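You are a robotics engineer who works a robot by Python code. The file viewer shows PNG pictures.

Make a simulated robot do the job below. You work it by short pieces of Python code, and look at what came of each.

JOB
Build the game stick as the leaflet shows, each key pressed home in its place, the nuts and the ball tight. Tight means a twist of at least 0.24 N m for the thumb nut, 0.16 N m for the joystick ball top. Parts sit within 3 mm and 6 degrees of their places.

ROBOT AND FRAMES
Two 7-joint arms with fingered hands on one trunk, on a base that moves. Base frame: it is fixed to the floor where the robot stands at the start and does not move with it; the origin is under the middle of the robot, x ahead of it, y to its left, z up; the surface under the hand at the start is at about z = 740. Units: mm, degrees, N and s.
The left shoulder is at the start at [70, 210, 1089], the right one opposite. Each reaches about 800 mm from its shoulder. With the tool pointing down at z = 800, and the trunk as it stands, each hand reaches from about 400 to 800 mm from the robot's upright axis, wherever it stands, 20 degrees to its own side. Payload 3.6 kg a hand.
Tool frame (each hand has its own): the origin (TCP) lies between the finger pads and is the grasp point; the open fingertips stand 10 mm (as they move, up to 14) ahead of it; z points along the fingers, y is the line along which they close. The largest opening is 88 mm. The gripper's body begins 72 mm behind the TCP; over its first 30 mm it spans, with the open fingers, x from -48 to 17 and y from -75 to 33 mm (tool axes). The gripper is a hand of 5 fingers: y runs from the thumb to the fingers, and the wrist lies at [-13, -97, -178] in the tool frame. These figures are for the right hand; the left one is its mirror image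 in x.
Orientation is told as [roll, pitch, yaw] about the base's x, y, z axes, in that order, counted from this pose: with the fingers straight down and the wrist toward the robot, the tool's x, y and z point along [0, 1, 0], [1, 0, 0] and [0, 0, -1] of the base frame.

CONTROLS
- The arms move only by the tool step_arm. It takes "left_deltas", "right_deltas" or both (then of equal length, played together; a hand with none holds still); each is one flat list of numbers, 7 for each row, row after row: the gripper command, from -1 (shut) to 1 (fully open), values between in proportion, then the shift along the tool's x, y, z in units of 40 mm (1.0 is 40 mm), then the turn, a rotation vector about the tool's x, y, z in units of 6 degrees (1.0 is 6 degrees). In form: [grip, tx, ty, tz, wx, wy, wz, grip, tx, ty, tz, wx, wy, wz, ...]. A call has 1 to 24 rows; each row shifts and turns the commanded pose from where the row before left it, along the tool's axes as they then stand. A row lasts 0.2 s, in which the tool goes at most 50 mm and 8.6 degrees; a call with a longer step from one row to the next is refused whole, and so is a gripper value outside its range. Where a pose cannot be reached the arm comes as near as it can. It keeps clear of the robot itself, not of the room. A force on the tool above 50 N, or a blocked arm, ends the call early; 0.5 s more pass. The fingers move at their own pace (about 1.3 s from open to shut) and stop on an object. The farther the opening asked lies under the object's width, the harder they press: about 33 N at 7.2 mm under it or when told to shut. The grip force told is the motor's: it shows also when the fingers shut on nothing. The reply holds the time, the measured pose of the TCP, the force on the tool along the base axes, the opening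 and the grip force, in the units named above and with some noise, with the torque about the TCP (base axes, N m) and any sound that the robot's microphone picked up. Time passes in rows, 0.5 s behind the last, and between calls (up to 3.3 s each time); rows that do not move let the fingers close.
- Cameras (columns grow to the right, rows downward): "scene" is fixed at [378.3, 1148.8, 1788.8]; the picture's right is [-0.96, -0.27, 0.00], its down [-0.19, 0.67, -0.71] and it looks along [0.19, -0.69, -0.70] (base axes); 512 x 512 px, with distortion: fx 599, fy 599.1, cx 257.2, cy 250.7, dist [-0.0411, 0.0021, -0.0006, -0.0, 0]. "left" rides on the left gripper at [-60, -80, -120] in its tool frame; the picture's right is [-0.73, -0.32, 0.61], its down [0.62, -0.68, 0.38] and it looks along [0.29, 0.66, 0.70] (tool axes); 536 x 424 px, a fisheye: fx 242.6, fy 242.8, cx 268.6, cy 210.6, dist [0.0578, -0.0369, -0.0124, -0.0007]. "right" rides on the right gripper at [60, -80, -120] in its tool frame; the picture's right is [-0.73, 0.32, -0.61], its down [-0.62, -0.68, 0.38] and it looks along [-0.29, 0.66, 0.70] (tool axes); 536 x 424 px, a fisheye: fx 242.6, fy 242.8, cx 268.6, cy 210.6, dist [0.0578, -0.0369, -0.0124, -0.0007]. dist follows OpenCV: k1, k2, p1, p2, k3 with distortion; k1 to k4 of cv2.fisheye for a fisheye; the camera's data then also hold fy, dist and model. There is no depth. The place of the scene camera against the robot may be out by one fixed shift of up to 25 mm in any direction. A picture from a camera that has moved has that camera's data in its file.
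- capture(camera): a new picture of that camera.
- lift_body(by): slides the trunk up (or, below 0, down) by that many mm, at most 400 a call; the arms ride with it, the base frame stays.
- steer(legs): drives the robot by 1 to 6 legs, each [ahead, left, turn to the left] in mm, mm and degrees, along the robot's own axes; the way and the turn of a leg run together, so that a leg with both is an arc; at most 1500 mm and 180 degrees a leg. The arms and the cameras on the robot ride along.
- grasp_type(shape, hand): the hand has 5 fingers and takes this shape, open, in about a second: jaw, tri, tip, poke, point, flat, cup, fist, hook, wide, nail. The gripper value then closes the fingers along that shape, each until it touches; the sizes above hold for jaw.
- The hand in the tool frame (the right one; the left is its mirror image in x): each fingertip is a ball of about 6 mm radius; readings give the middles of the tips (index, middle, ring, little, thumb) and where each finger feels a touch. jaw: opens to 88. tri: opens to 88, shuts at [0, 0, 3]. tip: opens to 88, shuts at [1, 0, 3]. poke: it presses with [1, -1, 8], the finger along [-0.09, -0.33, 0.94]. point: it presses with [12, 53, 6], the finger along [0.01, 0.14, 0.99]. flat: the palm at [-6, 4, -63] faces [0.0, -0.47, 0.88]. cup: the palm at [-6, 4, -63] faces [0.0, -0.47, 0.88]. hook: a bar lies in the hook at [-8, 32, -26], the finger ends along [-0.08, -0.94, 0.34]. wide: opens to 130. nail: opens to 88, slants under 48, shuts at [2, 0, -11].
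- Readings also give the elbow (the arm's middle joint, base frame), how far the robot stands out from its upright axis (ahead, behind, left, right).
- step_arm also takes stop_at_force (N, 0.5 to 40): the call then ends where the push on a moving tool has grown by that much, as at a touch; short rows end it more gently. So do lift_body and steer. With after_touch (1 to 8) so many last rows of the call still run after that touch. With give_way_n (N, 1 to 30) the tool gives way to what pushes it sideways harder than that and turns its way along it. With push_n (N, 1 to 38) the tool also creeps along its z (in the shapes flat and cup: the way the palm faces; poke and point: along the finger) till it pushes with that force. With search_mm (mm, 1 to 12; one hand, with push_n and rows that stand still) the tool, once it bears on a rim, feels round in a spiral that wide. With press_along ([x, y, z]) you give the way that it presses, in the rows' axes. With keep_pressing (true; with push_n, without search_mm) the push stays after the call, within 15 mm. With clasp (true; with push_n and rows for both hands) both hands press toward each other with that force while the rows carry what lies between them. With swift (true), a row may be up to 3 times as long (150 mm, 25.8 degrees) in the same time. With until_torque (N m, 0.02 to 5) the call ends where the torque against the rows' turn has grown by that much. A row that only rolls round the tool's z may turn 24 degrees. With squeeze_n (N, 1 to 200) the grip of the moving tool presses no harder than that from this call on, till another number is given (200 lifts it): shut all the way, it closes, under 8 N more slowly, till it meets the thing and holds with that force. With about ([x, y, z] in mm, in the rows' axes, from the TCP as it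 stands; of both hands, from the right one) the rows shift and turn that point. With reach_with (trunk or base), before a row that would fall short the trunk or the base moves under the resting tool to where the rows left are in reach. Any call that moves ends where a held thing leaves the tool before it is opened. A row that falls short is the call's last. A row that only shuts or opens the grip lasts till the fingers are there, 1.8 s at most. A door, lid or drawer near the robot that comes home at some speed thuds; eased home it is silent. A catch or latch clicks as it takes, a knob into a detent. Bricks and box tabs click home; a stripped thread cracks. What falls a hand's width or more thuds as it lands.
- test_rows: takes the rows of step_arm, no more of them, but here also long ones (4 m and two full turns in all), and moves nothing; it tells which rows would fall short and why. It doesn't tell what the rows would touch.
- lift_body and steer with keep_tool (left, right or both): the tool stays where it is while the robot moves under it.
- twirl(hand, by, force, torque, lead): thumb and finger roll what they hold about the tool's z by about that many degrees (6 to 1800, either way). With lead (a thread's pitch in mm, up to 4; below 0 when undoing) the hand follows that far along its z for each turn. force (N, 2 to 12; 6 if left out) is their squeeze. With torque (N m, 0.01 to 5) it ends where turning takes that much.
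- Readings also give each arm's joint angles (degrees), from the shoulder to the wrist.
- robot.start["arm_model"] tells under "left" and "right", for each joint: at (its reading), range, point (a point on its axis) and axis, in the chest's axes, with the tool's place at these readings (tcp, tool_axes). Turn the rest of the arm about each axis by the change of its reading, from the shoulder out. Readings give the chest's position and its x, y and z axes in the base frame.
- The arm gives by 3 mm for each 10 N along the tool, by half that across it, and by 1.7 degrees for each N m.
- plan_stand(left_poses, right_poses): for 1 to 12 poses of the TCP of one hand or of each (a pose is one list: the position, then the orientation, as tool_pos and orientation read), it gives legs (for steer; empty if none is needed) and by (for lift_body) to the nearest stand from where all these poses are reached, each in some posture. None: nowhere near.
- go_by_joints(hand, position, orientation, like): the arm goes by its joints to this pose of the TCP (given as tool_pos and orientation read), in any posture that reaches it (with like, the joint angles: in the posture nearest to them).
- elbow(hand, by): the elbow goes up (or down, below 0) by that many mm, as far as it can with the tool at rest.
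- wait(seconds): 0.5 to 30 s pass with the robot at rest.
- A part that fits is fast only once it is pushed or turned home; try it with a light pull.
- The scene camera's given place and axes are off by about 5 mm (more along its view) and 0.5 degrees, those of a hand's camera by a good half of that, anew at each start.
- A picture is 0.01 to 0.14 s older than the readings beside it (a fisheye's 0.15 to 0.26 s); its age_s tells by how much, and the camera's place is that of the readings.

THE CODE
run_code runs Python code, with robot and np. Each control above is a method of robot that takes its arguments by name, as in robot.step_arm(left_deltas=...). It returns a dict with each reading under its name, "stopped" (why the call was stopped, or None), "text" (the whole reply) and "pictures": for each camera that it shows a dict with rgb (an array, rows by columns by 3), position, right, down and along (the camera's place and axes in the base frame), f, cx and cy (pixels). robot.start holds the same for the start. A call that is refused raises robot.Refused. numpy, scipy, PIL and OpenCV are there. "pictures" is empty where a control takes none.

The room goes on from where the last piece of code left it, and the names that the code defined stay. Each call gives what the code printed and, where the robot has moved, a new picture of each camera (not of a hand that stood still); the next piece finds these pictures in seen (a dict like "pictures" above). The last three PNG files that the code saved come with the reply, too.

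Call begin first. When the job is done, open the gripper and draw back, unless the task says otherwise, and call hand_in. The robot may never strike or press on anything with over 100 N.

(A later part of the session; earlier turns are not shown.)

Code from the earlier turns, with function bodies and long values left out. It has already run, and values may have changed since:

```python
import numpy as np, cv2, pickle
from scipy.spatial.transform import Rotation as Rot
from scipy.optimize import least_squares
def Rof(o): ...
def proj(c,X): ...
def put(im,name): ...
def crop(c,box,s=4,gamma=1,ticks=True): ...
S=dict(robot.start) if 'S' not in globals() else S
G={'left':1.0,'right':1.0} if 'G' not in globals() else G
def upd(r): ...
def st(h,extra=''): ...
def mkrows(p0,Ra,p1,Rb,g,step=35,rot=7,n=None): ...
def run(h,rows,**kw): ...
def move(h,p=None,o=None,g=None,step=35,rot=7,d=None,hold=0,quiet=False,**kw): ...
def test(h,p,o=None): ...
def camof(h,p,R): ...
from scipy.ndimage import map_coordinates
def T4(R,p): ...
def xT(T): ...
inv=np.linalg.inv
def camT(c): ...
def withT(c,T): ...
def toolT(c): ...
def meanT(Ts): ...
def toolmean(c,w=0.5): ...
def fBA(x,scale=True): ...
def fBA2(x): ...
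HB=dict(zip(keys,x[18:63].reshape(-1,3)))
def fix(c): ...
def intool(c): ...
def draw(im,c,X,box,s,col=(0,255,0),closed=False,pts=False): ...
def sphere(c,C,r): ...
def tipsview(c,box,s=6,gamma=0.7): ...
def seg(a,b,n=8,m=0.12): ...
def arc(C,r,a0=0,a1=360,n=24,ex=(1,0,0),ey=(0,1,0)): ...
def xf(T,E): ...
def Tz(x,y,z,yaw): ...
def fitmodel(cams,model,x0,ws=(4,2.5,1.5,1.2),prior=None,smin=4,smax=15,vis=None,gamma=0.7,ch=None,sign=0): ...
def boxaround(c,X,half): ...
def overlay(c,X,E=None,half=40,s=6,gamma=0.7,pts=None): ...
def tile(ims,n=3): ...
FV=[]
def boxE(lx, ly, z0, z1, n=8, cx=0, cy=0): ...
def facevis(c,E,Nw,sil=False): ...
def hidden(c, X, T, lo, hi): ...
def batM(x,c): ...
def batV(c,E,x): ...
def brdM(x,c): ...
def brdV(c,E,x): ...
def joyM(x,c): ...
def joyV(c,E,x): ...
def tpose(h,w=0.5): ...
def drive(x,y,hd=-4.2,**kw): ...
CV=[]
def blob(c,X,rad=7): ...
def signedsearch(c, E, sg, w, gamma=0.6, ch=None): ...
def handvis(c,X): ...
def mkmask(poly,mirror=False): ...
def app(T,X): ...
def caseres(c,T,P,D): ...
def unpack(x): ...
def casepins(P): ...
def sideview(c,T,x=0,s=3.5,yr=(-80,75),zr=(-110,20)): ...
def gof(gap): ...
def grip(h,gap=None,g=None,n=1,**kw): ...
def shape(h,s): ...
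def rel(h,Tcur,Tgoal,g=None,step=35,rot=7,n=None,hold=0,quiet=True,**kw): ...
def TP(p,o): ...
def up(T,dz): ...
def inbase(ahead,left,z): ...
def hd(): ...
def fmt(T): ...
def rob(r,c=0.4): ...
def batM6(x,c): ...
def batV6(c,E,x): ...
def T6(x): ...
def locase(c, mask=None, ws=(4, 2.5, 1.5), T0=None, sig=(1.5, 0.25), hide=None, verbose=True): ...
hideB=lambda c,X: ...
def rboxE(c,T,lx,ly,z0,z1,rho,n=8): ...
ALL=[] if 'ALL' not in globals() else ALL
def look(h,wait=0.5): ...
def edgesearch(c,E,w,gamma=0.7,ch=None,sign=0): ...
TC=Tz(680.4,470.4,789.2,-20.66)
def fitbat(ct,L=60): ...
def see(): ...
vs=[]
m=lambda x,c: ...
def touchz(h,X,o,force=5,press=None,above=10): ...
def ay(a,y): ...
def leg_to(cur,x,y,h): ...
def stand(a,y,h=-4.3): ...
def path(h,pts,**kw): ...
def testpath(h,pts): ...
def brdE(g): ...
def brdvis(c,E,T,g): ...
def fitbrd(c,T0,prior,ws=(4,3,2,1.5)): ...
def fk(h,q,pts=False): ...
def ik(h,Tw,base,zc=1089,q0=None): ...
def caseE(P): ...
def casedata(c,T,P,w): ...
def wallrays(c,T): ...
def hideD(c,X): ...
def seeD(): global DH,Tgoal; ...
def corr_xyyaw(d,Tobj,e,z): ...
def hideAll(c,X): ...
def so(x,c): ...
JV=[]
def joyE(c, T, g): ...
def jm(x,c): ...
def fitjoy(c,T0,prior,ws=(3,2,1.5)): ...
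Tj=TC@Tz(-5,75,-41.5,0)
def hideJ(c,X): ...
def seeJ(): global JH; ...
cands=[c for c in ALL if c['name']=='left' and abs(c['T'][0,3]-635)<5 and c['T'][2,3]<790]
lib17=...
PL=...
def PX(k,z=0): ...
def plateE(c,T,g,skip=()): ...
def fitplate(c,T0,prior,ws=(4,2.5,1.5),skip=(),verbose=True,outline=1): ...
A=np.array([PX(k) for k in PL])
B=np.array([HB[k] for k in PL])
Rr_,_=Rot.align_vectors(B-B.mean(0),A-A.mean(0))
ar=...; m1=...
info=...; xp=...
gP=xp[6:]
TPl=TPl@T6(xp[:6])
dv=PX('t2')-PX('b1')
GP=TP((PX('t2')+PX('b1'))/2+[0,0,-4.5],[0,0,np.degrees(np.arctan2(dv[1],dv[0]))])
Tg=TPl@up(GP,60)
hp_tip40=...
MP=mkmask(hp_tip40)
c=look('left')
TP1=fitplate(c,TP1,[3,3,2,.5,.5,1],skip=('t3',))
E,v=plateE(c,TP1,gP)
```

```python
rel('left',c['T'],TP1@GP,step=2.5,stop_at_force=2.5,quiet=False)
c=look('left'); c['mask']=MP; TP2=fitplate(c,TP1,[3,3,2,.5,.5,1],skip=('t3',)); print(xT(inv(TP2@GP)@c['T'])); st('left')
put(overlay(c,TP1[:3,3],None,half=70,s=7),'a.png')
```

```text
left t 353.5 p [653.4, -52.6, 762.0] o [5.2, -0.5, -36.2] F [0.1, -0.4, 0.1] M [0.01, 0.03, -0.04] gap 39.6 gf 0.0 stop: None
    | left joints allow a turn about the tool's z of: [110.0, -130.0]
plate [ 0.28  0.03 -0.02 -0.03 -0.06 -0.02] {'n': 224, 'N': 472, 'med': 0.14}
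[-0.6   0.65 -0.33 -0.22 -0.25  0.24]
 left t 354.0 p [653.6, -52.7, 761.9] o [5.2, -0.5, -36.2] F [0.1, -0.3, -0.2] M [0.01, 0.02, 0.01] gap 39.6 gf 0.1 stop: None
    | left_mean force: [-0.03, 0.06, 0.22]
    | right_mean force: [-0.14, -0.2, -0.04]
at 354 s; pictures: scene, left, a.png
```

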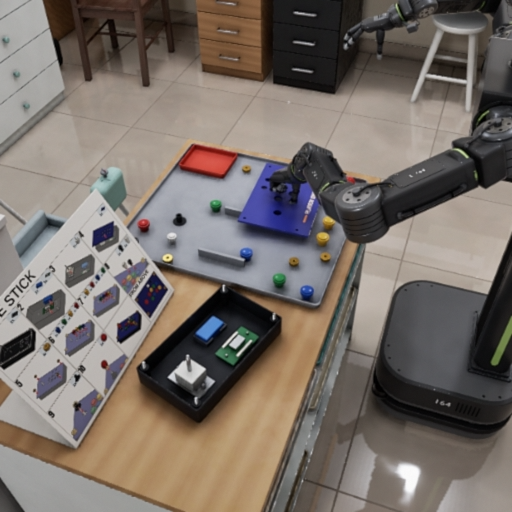

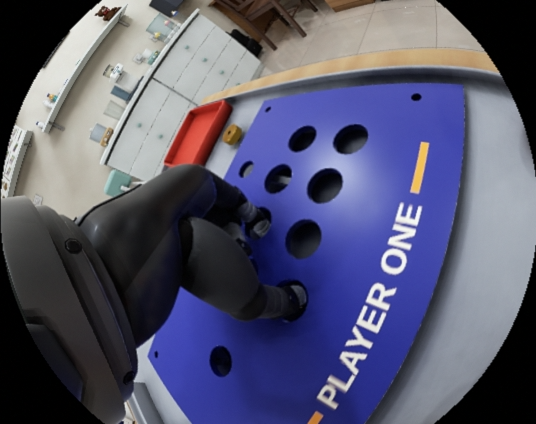

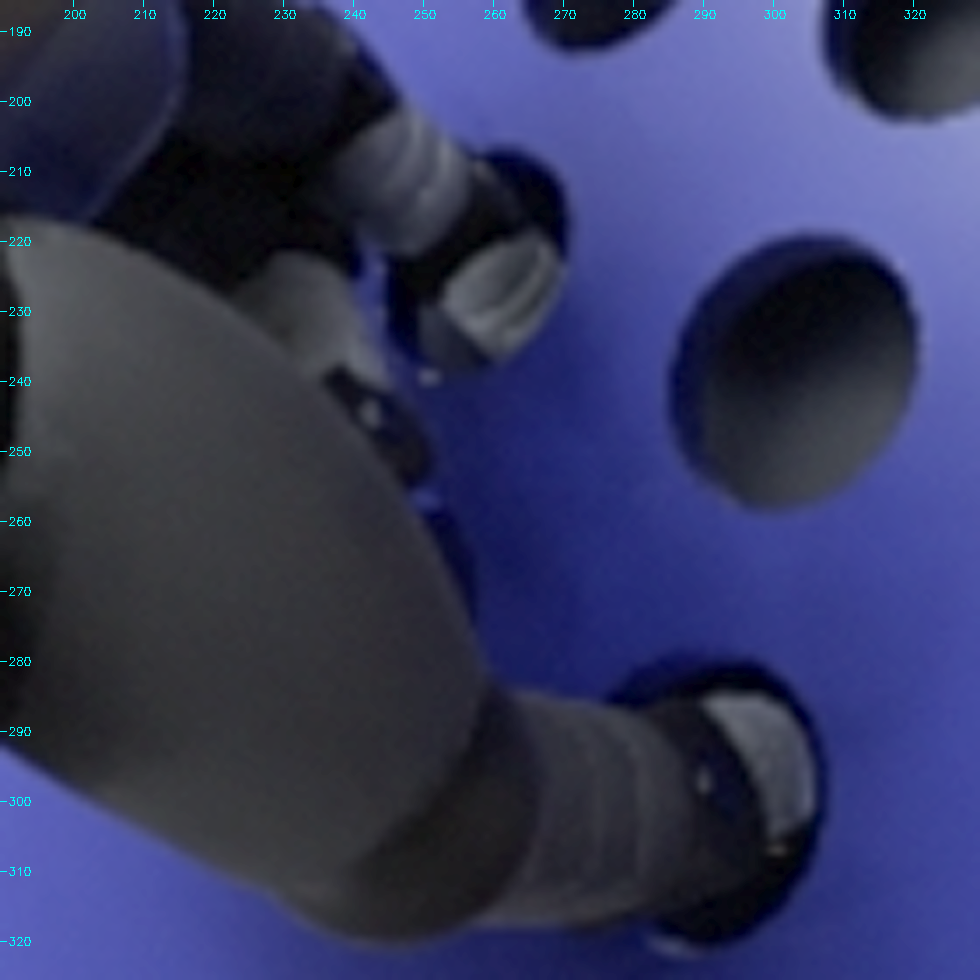

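```python
run('left',[[G['left'],1.8/40,-0.4/40,0.5/40,0,0,0]])
r=grip('left',g=-1,squeeze_n=25); st('left'); print(S['left_fingertips'])
def seeP(prior=[2,2,2,3,3,2]):
    global PH
    c=look('left'); ct=intool(c); ct['mask']=MP; PH=fitplate(ct,PH,prior,verbose=False,ws=(5,3,1.5),outline=0.3)
    Tw=c['T']@PH
    print('plate in hand',xT(GP@PH),'world',Tw[:3,3],Rot.from_matrix(Tw[:3,:3]).as_euler('xyz',degrees=True),'F',S['left_mean force'],'gap',S['left_finger_gap'],S['left_gripper_force'],S.get('left_touch')); return c
PH=inv(GP); c=seeP()
move('left',d=[0,0,5],step=1.5,quiet=True); c=seeP()
move('left',d=[0,0,8],step=2,quiet=True); c=seeP()
ct=intool(c); ct['mask']=MP; E,v=plateE(ct,PH,gP); put(overlay(ct,PH[:3,3],E[v>0],half=110,s=5),'a.png')
```

```text
left t 356.2 p [652.8, -51.6, 759.2] o [5.2, -0.4, -36.1] F [0.8, -0.2, 0.3] M [0.06, 0.05, 0.0] gap 20.1 gf 17.0 stop: None
    | left_mean force: [-0.13, -0.07, -0.13]
    | left_touch: [[-0.5, 16.8, -11.2], -, -, -, [-0.1, -12.8, -3.7]]
    | right_mean force: [0.07, -0.02, 0.01]
    | left joints allow a turn about the tool's z of: [110.0, -130.0]
[[-0.6, 10.0, 1.1], [7.2, -3.0, -44.9], [21.3, -6.1, -50.7], [29.9, -7.3, -56.5], [-0.8, -14.3, 0.9]]
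plate in hand [-0.62 -0.86  3.11 -0.34  2.54 -3.72] world [659.67 -50.08 767.74] [ 3.83 -0.57 -3.84] F [0.07, 0.29, 0.37] gap 20.9 10.8 [[-2.1, 17.4, -11.8], None, None, None, [-0.8, -12.1, -3.8]]
plate in hand [ 2.29 -2.79  1.25 -0.46  3.95 -3.97] world [663.38 -53.05 770.12] [ 3.7   0.86 -3.83] F [0.11, 0.4, -2.2] gap 20.0 24.8 [[-1.8, 17.0, -12.0], [8.3, 22.0, -20.4], None, None, [-2.3, -11.8, -4.9]]
plate in hand [ 3.45 -4.07  0.3  -0.92  7.7  -4.54] world [663.61 -53.47 778.89] [ 2.97  4.57 -4.22] F [0.31, 0.03, -2.65] gap 19.6 25.1 [[-2.7, 17.0, -12.7], [8.3, 22.2, -20.6], None, None, [-2.2, -12.1, -6.4]]
at 361 s; pictures: scene, left, a.png
```

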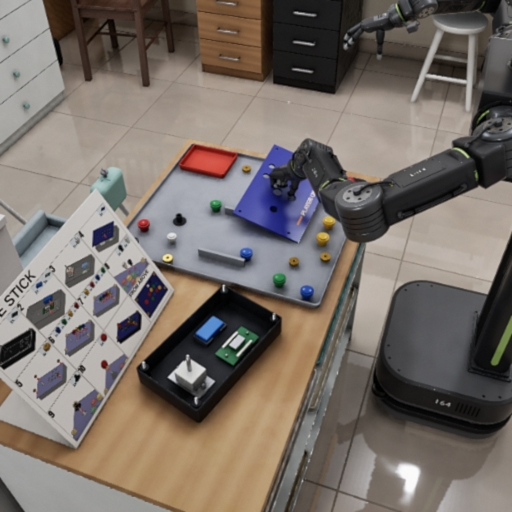

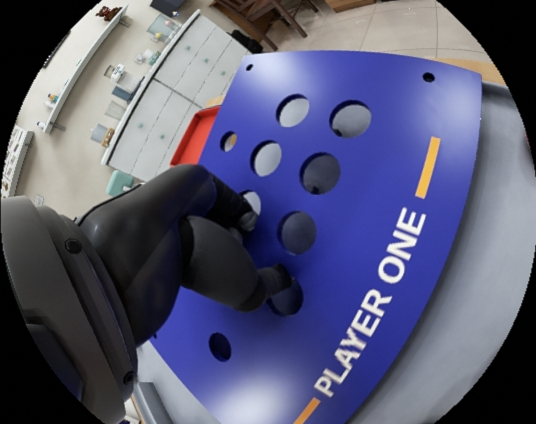

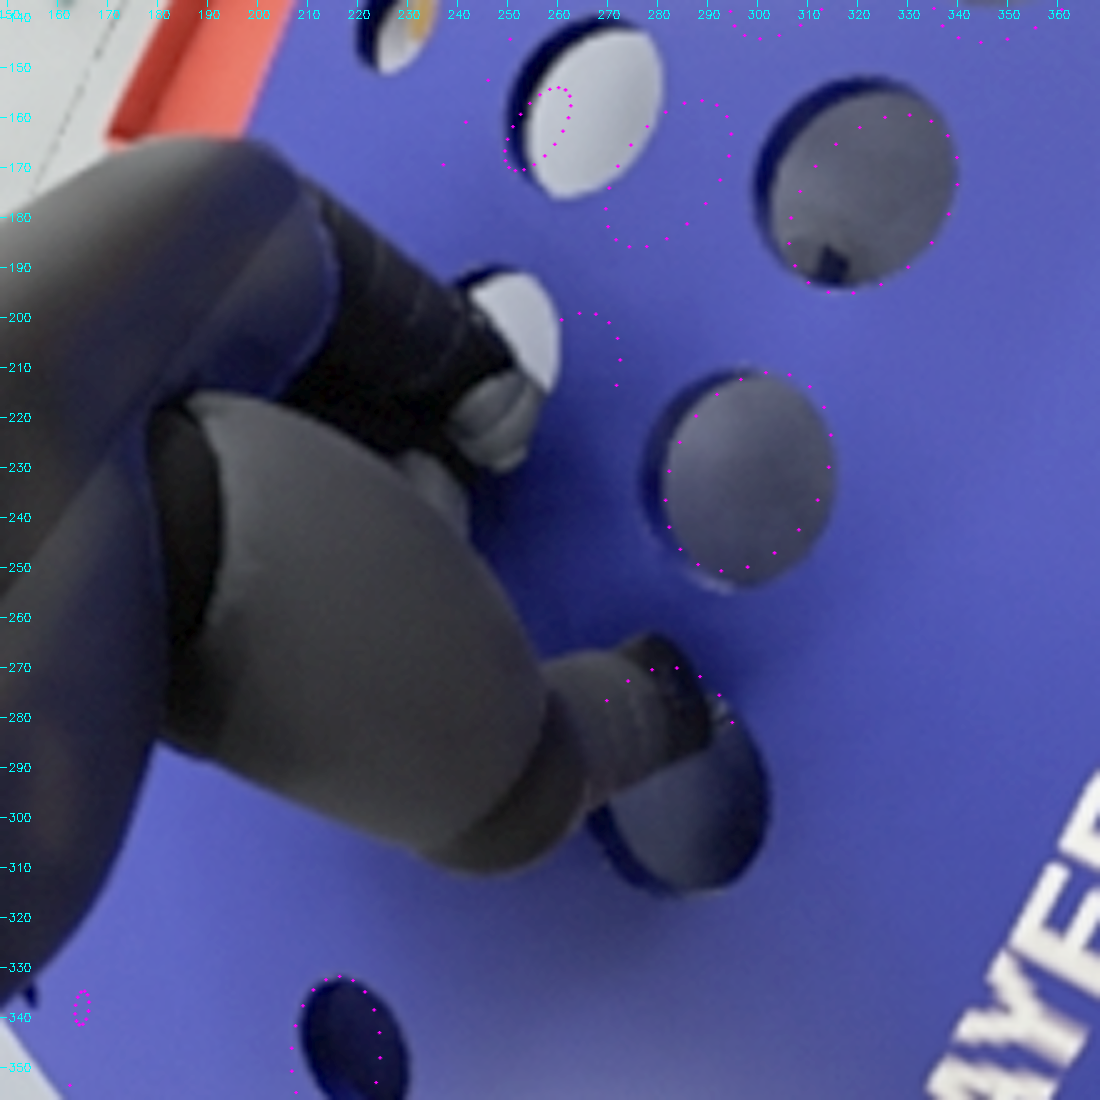

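```python
pk_={'b2':(296.5,232),'b3':(319.5,173),'b4':(351,118),'t3':(266,158),'t4':(293,110),'s2':(229,141),'J':(220,347),'cFR':(429,77),'cBR':(250,68)}
s=least_squares(lambda x:(proj(ct,app(inv(GP)@T6(x),[PX(k) for k in pk_]))-np.array(list(pk_.values()))).ravel(),np.zeros(6)); print(s.x,s.fun)
PH=inv(GP)@T6(s.x); c=seeP(); ct=intool(c); ct['mask']=MP
print(app(PH,[PX('b1'),PX('t2'),[-9.8,2.8,-2]]))
print(app(c['T']@PH,[[-100,-140,-4],[-100,140,-4],[82,-140,-4],[82,140,-4]]))
E,v=plateE(ct,PH,gP); put(overlay(ct,PH[:3,3],E[v>0],half=200,s=2.5),'a.png'); cr=look('right',0); put(crop(cr,(0,40,140,200),6,0.7),'b.png'); print(S['left_moment'],S['left_fingertips'])
```

```text
[  0.4   -2.67   9.21 -10.46 -10.22  -4.86] [ 0.07  0.28  0.45 -0.2  -0.67  0.1  -0.15 -0.45 -0.31 -0.06 -0.19  0.25  0.15  0.13  0.05  0.16  0.66 -0.22]
plate in hand [  0.83  -2.47   9.91 -11.02 -10.27  -5.78] world [660.44 -52.43 788.4 ] [ -6.23 -13.69  -5.77] F [-0.11, 0.08, -2.48] gap 19.6 25.4 [[-1.9, 17.0, -13.2], [7.8, 22.6, -19.4], None, None, [-1.9, -12.2, -6.5]]
[[  1.77 -26.97  -5.73]
 [ -3.77  30.17 -21.01]
 [  2.51  -1.95 -10.15]]
[[ 547.08 -181.28  775.64]
 [ 582.24   94.93  746.12]
 [ 723.02 -199.07  818.7 ]
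 [ 758.18   77.14  789.18]]
[0.01, 0.0, 0.0] [[-2.1, 9.6, 0.1], [7.3, -2.1, -48.4], [21.3, -4.1, -54.6], [30.6, -3.9, -58.6], [-2.6, -11.8, 0.7]]
at 361 s; pictures: scene, a.png, b.png
```

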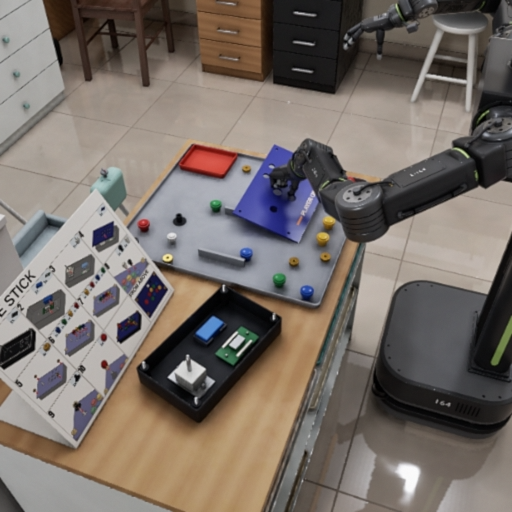

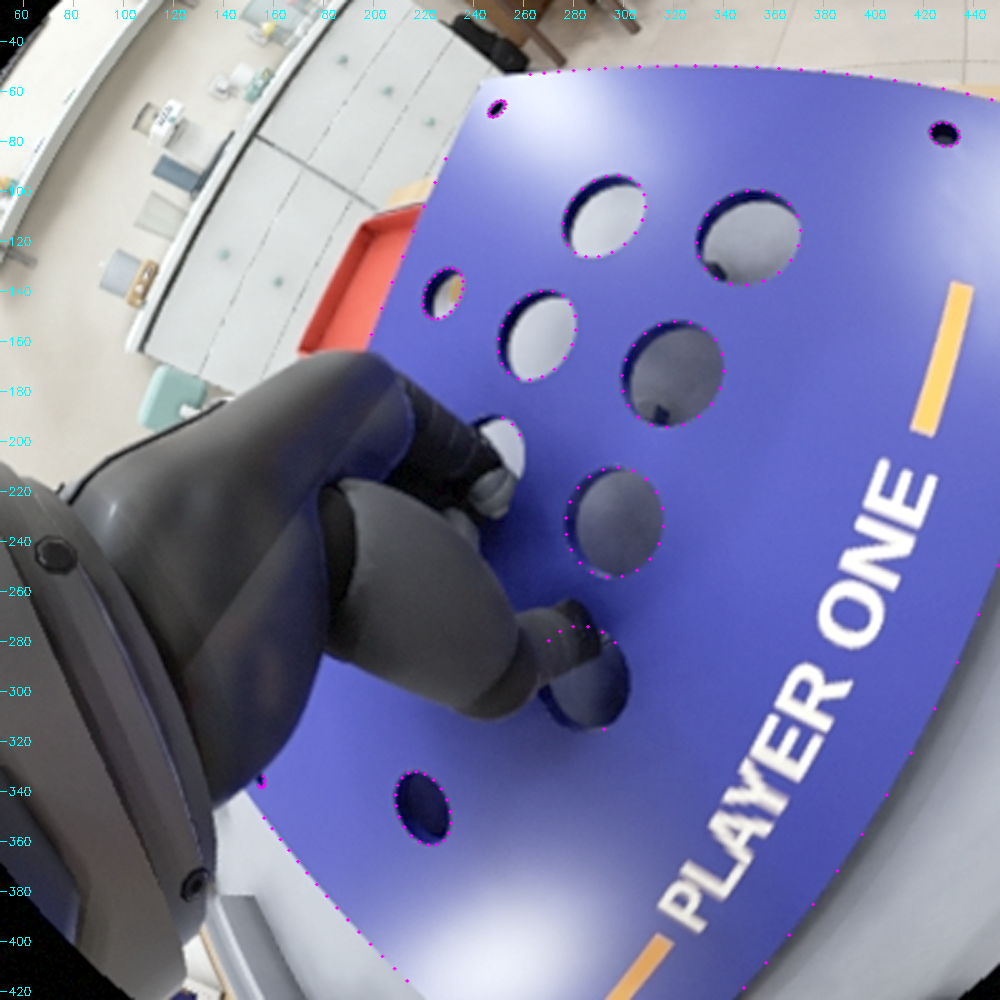

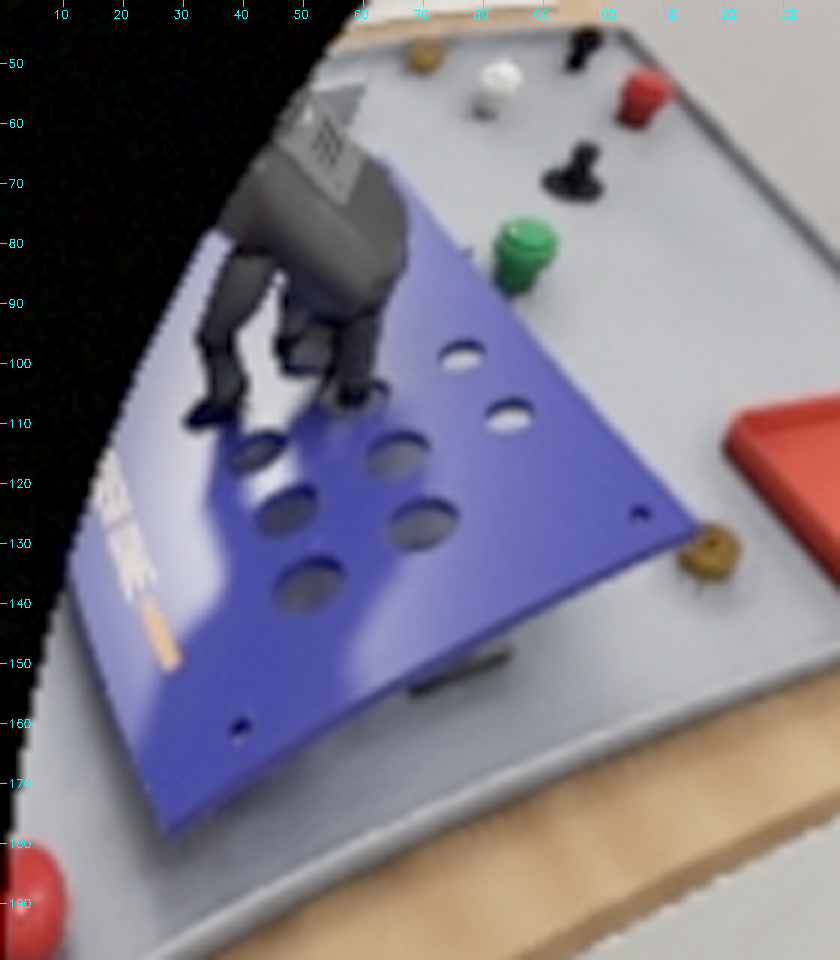

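```python
hp_pl=[(0,190),(75,210),(185,160),(215,168),(250,200),(258,222),(250,240),(258,266),(283,260),(296,285),(262,308),(245,314),(185,290),(140,345),(130,424),(0,424)]
MP=mkmask(hp_pl)
move('left',d=[0,0,6],step=2,quiet=True); c=seeP()
move('left',d=[0,0,10],step=2.5,quiet=True); c=seeP()
move('left',d=[0,0,15],step=3,quiet=True); c=seeP()
print(app(c['T']@PH,[[-100,-140,-4],[-100,140,-4],[82,-140,-4],[82,140,-4]]))
ct=intool(c); ct['mask']=MP; E,v=plateE(ct,PH,gP); put(overlay(ct,PH[:3,3],E[v>0],half=200,s=2.5),'a.png')
```

```text
plate in hand [  1.03  -2.83   9.93 -14.21  -9.51  -6.82] world [660.66 -51.32 794.61] [ -9.34 -13.17  -6.56] F [-0.01, -0.2, -2.56] gap 19.6 24.8 [[-2.1, 18.0, -13.2], [7.8, 22.0, -19.6], None, None, [-2.2, -10.1, -6.2]]
plate in hand [  1.17  -2.9   10.02 -16.57  -8.79  -6.44] world [661.   -52.4  805.15] [-11.85 -12.59  -6.02] F [0.33, -0.08, -3.1] gap 19.5 25.1 [[-2.7, 18.2, -14.3], [8.1, 22.5, -20.0], None, None, [-2.9, -10.9, -5.8]]
plate in hand [  1.93  -3.3    8.36 -17.2   -7.47  -4.28] world [661.78 -52.76 818.42] [-12.71 -11.11  -3.84] F [0.24, 0.07, -3.07] gap 19.5 25.0 [[-0.9, 18.5, -14.8], [8.0, 20.6, -20.5], None, None, [-2.9, -10.7, -6.3]]
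[[ 549.49 -182.98  825.56]
 [ 579.63   88.75  765.09]
 [ 727.68 -194.94  860.63]
 [ 757.82   76.79  800.16]]
at 367 s; pictures: scene, left, a.png
```

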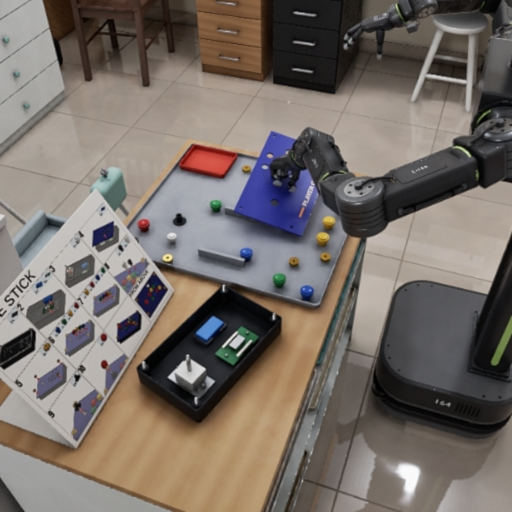

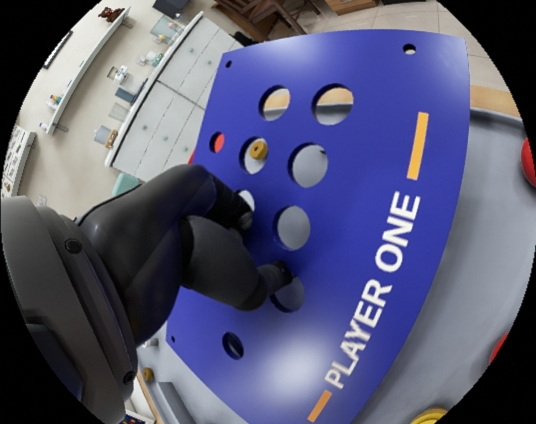

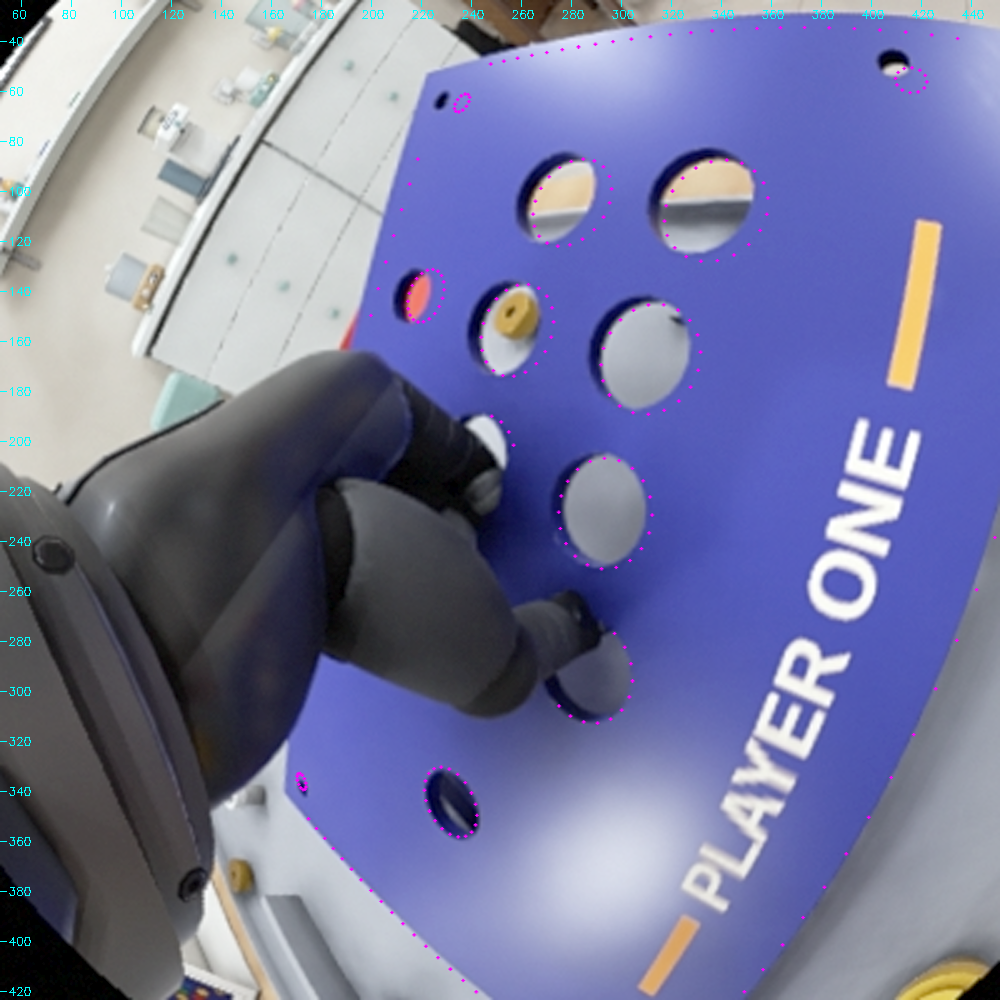

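```python
lib18=r'''
from scipy.ndimage import distance_transform_edt
def coarseplate(c,T0,sig=(3,3,3,4,4,3),n=25,skip=()):
    b=c['rgb'][...,2]; ed=cv2.Canny(cv2.GaussianBlur(b,(0,0),1.0),40,90)
    dt=distance_transform_edt(ed==0).astype(np.float32)
    E,v=plateE(c,T0,gP,skip); X=app(inv(T0),E[v>0,0]); rng=np.random.default_rng(0); best=None
    def f(x):
        uv=proj(c,app(T0@T6(x),X)); return map_coordinates(dt,[uv[:,1],uv[:,0]],order=1,mode='nearest')
    for i in range(n):
        x=rng.normal(size=6)*np.array(sig)*(i>0)
        s=least_squares(f,x,loss='soft_l1',f_scale=2,diff_step=None,max_nfev=30); sc=np.minimum(f(s.x),3).mean()
        if best is None or sc<best[0]: best=(sc,s.x)
        if sc<0.62: break
    return T0@T6(best[1]),round(float(best[0]),2)
def fitplate(c,T0,prior,ws=(2.5,1.5),skip=(),verbose=True,outline=1):
    def vis(c,E,x):
        v=plateE(c,T0@T6(x),gP,skip)[1]; v[268:]*=outline; return v
    def one(T0):
        x=np.zeros(6)
        for w in ws:
            E,v=plateE(c,T0@T6(x),gP,skip); v[268:]*=outline
            q,nn,s=edgesearch(c,E,w)
            q2,_,s2=signedsearch(c,E[:268],np.ones(268),w,0.7,ch=lambda V:V[...,2])
            use=s2>6; q[:268][use]=q2[use]; s[:268][use]=s2[use]
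            wt=v*np.clip(s/15,0,1)*(s>4)
            r=least_squares(lambda y:np.r_[rob(((proj(c,plateE(c,T0@T6(y),gP,skip)[0][:,0])-q)*nn).sum(1)*wt,max(.35,w/4)),y/np.array(prior)*.5],x); x=r.x
        return x,int((wt>0).sum()),float(np.median(np.abs(r.fun[:len(wt)][wt>0])))
    x,n,med=one(T0)
    if verbose: print('plate',x,n,round(med,2))
    return T0@T6(x)
'''
open('lib18.py','w').write(lib18); exec(lib18)
def seeP(prior=[2,2,2,3,3,2],wait=0.5):
    global PH
    c=look('left',wait); ct=intool(c); ct['mask']=MP; PH,sc=coarseplate(ct,PH); PH=fitplate(ct,PH,prior,verbose=False,outline=0.3)
    Tw=c['T']@PH
    print('sc',sc,'in hand',xT(GP@PH),'world',Tw[:3,3],Rot.from_matrix(Tw[:3,:3]).as_euler('xyz',degrees=True),'F',S['left_mean force'],'gap',S['left_finger_gap'],S['left_gripper_force'],S.get('left_touch')); return c
c=seeP(); c=seeP(wait=2)
print(app(c['T']@PH,[[-100,-140,-4],[-100,140,-4],[82,-140,-4],[82,140,-4]]))
ct=intool(c); ct['mask']=MP; E,v=plateE(ct,PH,gP); put(overlay(ct,PH[:3,3],E[v>0],half=200,s=2.5),'a.png')
```

```text
sc 0.74 in hand [  1.86  -2.61  10.38 -18.75  -7.87  -2.95] world [661.46 -52.3  820.49] [-14.54 -11.49  -2.39] F [-0.33, -0.16, -3.25] gap 19.5 25.3 [[-0.8, 19.1, -14.6], [7.8, 21.3, -19.8], None, None, [-3.1, -10.5, -7.6]]
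sc 0.77 in hand [  2.35  -2.41  10.43 -18.19  -7.8   -4.78] world [662.   -52.11 820.58] [-13.73 -11.56  -4.28] F [0.0, -0.21, -3.06] gap 19.8 24.9 [[-1.0, 19.0, -14.7], [8.1, 20.9, -20.2], None, None, [-2.7, -10.9, -7.3]]
[[ 548.2  -180.91  829.3 ]
 [ 581.81   89.33  764.17]
 [ 726.01 -194.23  865.77]
 [ 759.62   76.01  800.64]]
at 369 s; pictures: scene, a.png
```

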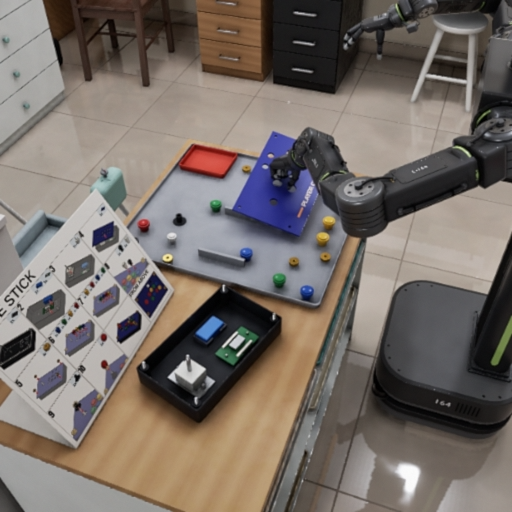

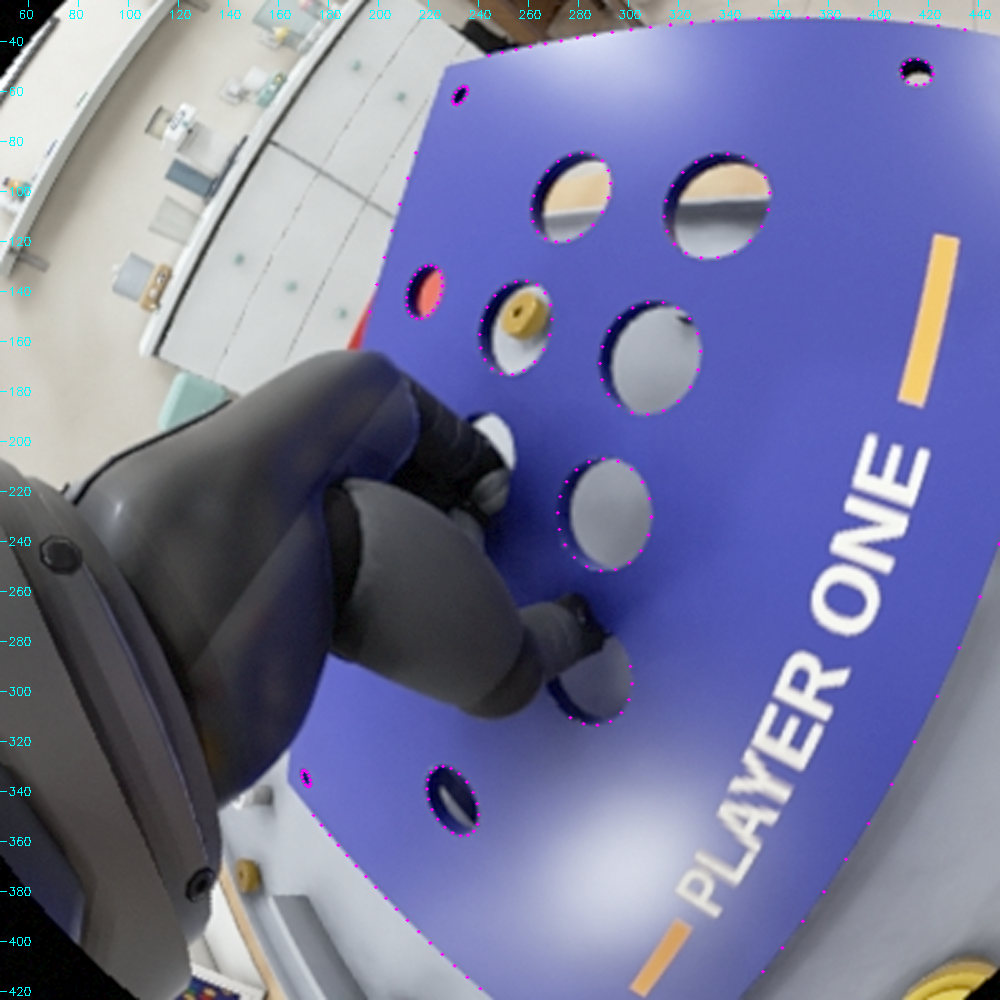

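```python
def moveobj(h,Tcur,OH,Tgoal,step=6,rot=1.5,ease=True,**kw):
    # moves the held object (OH in the tool) along a straight line, with eased ends
    A=Tcur@OH; d=Tgoal[:3,3]-A[:3,3]; rv=Rot.from_matrix(Tgoal[:3,:3]@A[:3,:3].T).as_rotvec()
    n=max(2,int(np.ceil(max(np.linalg.norm(d)/step,np.degrees(np.linalg.norm(rv))/rot)*(1.57 if ease else 1))))
    rows=[];Tp=Tcur
    for i in range(1,n+1):
        s=(1-np.cos(np.pi*i/n))/2 if ease else i/n
        T=T4(Rot.from_rotvec(rv*s).as_matrix()@A[:3,:3],A[:3,3]+d*s)@inv(OH)
        rows+=mkrows(Tp[:3,3],Tp[:3,:3],T[:3,3],T[:3,:3],G[h],n=1); Tp=T
    r=run(h,rows,**kw)
    if r['stopped']: st(h)
    return r
Tseat=up(TC,4.0); Tgoal=Tseat@inv(PH); print(fmt(Tgoal))
for b in ((140,300,-4),(140,380,-4),(160,380,-4),(110,450,-30)): print(b,[ik('left',up(Tgoal,z),b) for z in (0,100)])
print(ik('left',Tz(660,-52,880,-4)@inv(PH),S['robot x, y, heading']))
moveobj('left',c['T'],PH,Tz(660,-50,870,-4),step=5,rot=1.3)
for i in range(4): c=seeP()
```

```text
[670.   477.97 780.36] [ 11.12  16.47 -50.32]
(140, 300, -4) [(array([ 81.45,  52.3 , -99.37, 103.11,  67.91, -56.29,   6.41]), 0.0, 25), (array([ 102.25,   53.31, -108.05,  107.05,   82.24,  -60.66,    5.02]), 0.0, 20)]
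(140, 380, -4) [(array([  85.15,   39.7 , -104.1 ,  100.68,   66.01,  -57.16,   18.17]), 0.0, 24), (array([ 103.73,   40.2 , -110.08,  104.62,   81.38,  -59.72,   16.38]), 0.0, 21)]
(160, 380, -4) [(array([  85.74,   41.29, -105.32,  105.67,   63.71,  -57.83,   22.16]), 0.0, 23), (array([ 104.88,   41.73, -110.95,  109.63,   79.72,  -60.07,   20.15]), 0.0, 21)]
(110, 450, -30) [(array([  81.11,   67.14, -100.58,  112.25,   59.62,  -60.59,   29.24]), 0.0, 20), (array([ 107.34,   68.55, -112.9 ,  116.29,   74.23,  -67.17,   25.96]), 0.0, 14)]
(array([ 104.36,   32.91, -113.94,   98.86,   78.64,  -61.14,   35.72]), 0.0, 20)
sc 0.97 in hand [  3.12  -2.77  11.01 -21.02  -7.8   -7.07] world [662.04 -51.51 870.63] [-2.79  0.02 -5.9 ] F [0.0, -0.02, -3.17] gap 16.8 24.9 [[-2.0, 19.2, -15.7], [7.9, 20.2, -20.5], None, None, [-1.9, -10.0, -7.6]]
sc 0.84 in hand [  3.15  -2.78  11.01 -21.05  -7.78  -7.09] world [662.02 -51.52 870.63] [-2.82  0.04 -5.91] F [0.07, -0.53, -3.17] gap 16.8 25.2 [[-2.5, 18.9, -15.8], [8.5, 19.5, -19.4], None, None, [-2.5, -9.7, -8.3]]
sc 0.84 in hand [  3.15  -2.78  11.02 -21.05  -7.77  -7.09] world [662.07 -51.47 870.64] [-2.82  0.05 -5.91] F [-0.09, -0.09, -2.65] gap 16.8 24.9 [[-1.9, 19.6, -16.0], [7.4, 20.5, -19.4], None, None, [-2.4, -9.5, -7.6]]
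sc 0.83 in hand [  3.15  -2.79  11.01 -21.04  -7.78  -7.09] world [662.07 -51.48 870.63] [-2.82  0.04 -5.91] F [-0.03, 0.06, -2.85] gap 16.8 25.0 [[-1.9, 18.5, -16.2], [8.4, 20.5, -19.8], None, None, [-2.4, -10.0, -8.5]]
at 376 s; pictures: scene, left
```

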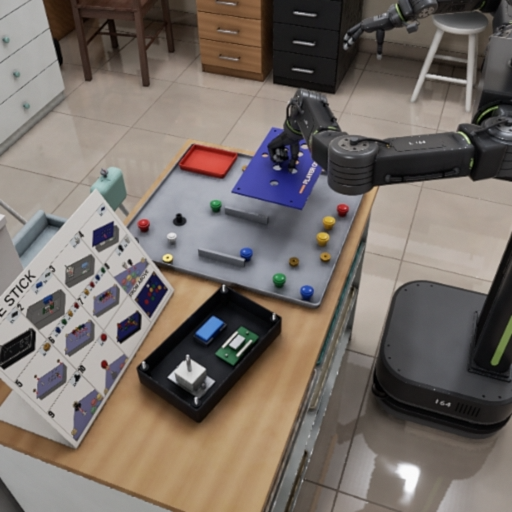

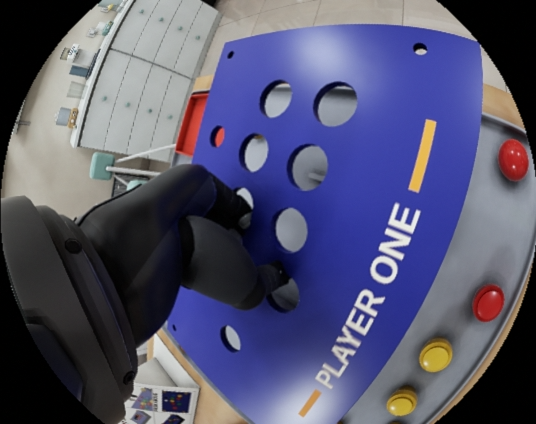

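```python
moveobj('left',c['T'],PH,Tz(650,-40,895,-12),step=5,rot=1.2); c=seeP()
r=upd(robot.steer(legs=[leg_to(S['robot x, y, heading'],ay(120,330),330,-4.3)],stop_at_force=15)); print(S['robot x, y, heading'],S['stopped'],S['t'])
c=seeP()
```

```text
sc 0.82 in hand [  3.16  -2.78  11.05 -21.29  -7.69  -7.12] world [649.71 -38.9  894.13] [ -0.47   0.49 -12.02] F [-0.05, -0.07, -3.17] gap 16.8 25.3 [[-2.4, 18.8, -16.7], [8.0, 20.1, -19.9], None, None, [-2.1, -9.8, -7.4]]
[139.2, 327.3, -3.9] None 388.3
sc 0.62 in hand [  3.15  -2.74  11.1  -21.38  -7.45  -7.19] world [692.24 418.94 894.81] [ -0.25   0.48 -12.19] F [0.09, -0.36, -3.17] gap 16.9 24.9 [[-0.8, 19.2, -16.4], [8.0, 19.7, -20.2], None, None, [-1.8, -9.7, -7.9]]
at 389 s; pictures: scene, right, left
```

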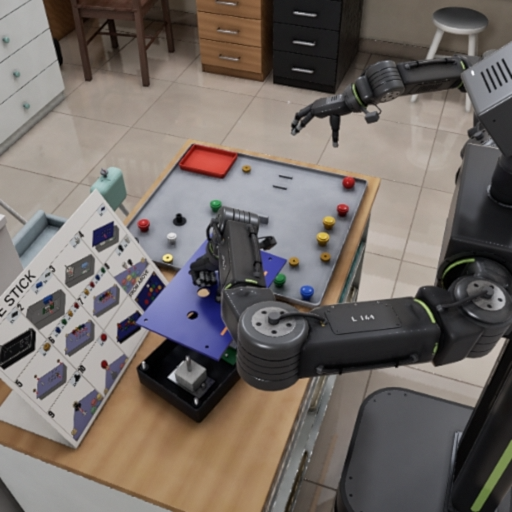

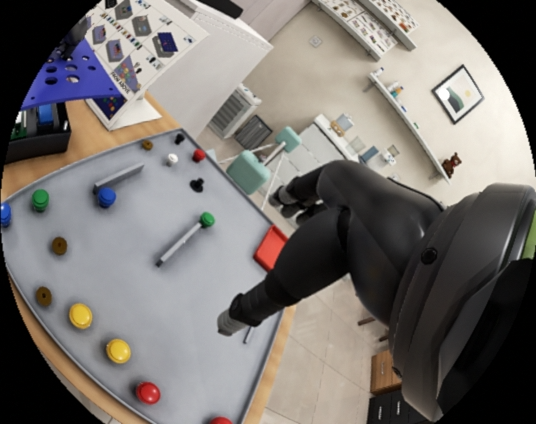

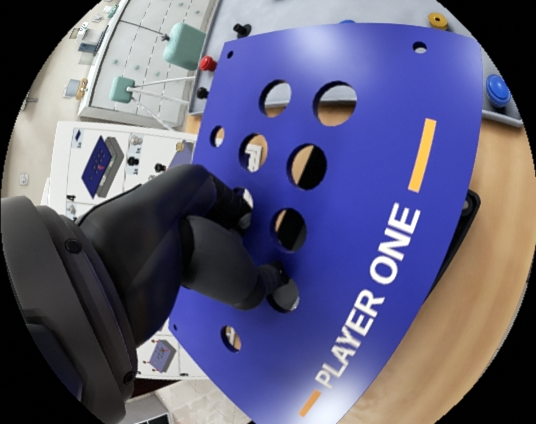

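```python
def handpts(h,T):
    sx=1 if h=='left' else -1
    return app(T,np.array([[x*sx,y,z] for x in (-20,48) for y in (-57,62) for z in (10,-110)]))
for cp,o in (([560,190,940],[0,-15,45]),([560,190,940],[0,-20,35]),([560,190,950],[0,-10,50]),([540,200,950],[10,-15,40])):
    R=Rof(o); p=np.array(cp)-R@np.array([60,-80,-120.]); T=T4(R,p)
    print(o,p,proj(camof('right',p,R),app(TC,[[68,-126,0],[-68,-126,0],[68,126,0],[-68,126,0]])).ravel().round(), app(inv(TC),handpts('right',T))[:,1].max().round(),handpts('right',T)[:,2].min().round(),ik('right',T,S['robot x, y, heading'])[1:],test('right',p,o)[:60])
```

```text
[0, -15, 45] [679.03 224.18 844.79] [198. 183.  71. 124. 207.  87. 142.  49.] -166.0 820.0 (0.0, 38) every row is in reach
right fingertips at the last pose, as 
[0, -20, 35] [689.61 207.51 854.6 ] [157. 179.  28. 135. 158.  80.  92.  49.] -181.0 826.0 (0.0, 34) every row is in reach
right fingertips at the last pose, as 
[0, -10, 50] [670.   227.75 845.71] [219. 183.  98. 120. 235.  87. 172.  47.] -165.0 826.0 (0.0, 37) every row is in reach
right fingertips at the last pose, as 
[10, -15, 40] [649.28 241.76 846.49] [226. 207.  96. 173. 212. 108. 142.  82.] -161.0 814.0 (0.0, 34) every row is in reach
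right fingertips at the last pose, as
at 389 s; pictures: scene
```

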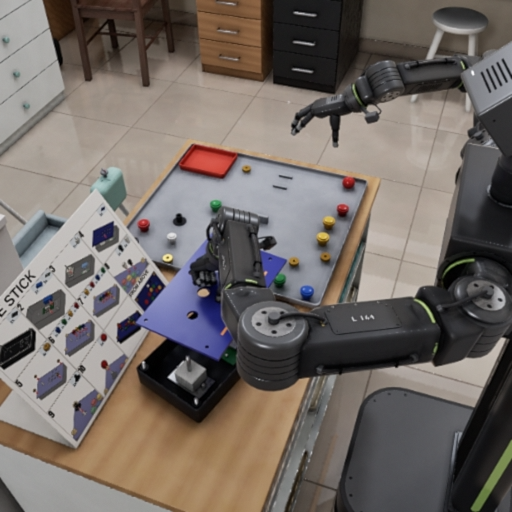

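```python
moveobj('left',c['T'],PH,up(Tseat,95),step=5,rot=1.2); c=seeP()
run('right',path('right',[([640,80,920],[0,-15,35]),([675,200,855],[0,-15,45])],step=25,rot=6)); st('right')
cr=look('right')
def hideP(Tp): return lambda c,X: hidden(c,X,Tp,[-101,-141,-5],[83,141,1])|hidden(c,X,Tj,[-43,-25,-3],[43,25,1])|hidden(c,X,Tj,[-25,-23,0],[25,23,34])|hideAll(c,X)|hidden(c,X,TC,[-82,-140,-49],[82,-137,-3.5])&(app(inv(TC),X)[:,2]<-5)
dr=locase(cr,hide=hideP(c['T']@PH))
put(overlay(dr,app(TC,[0,-80,0]),np.concatenate([dr['E']]),half=130,s=4,pts=app(TC,[[68,-126,16.5],[-68,-126,16.5],[68,126,16.5],[-68,126,16.5]])),'a.png')
```

```text
sc 0.71 in hand [  3.19  -2.7   11.16 -21.52  -7.2   -7.26] world [679.73 470.58 888.15] [ -0.26   0.27 -20.46] F [0.22, 0.0, -3.07] gap 16.9 25.2 [[-0.6, 19.2, -16.3], [8.0, 20.3, -20.0], None, None, [-1.8, -9.6, -8.2]]
 right t 396.0 p [676.0, 202.4, 854.8] o [0.1, -14.9, 44.9] F [0.2, 0.5, 0.8] M [-0.02, 0.0, -0.01] gap 87.6 gf 0.0 stop: None
    | left_touch: [[-1.7, 18.9, -16.4], [7.7, 19.7, -19.5], -, -, [-1.3, -8.9, -8.9]]
    | right joints allow a turn about the tool's z of: [50.0, -150.0]
locase [-0.16  0.31  0.5   0.06  0.03  0.02] n 107 pins 3 med 0.18
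at 396 s; pictures: scene, right, left, a.png
```

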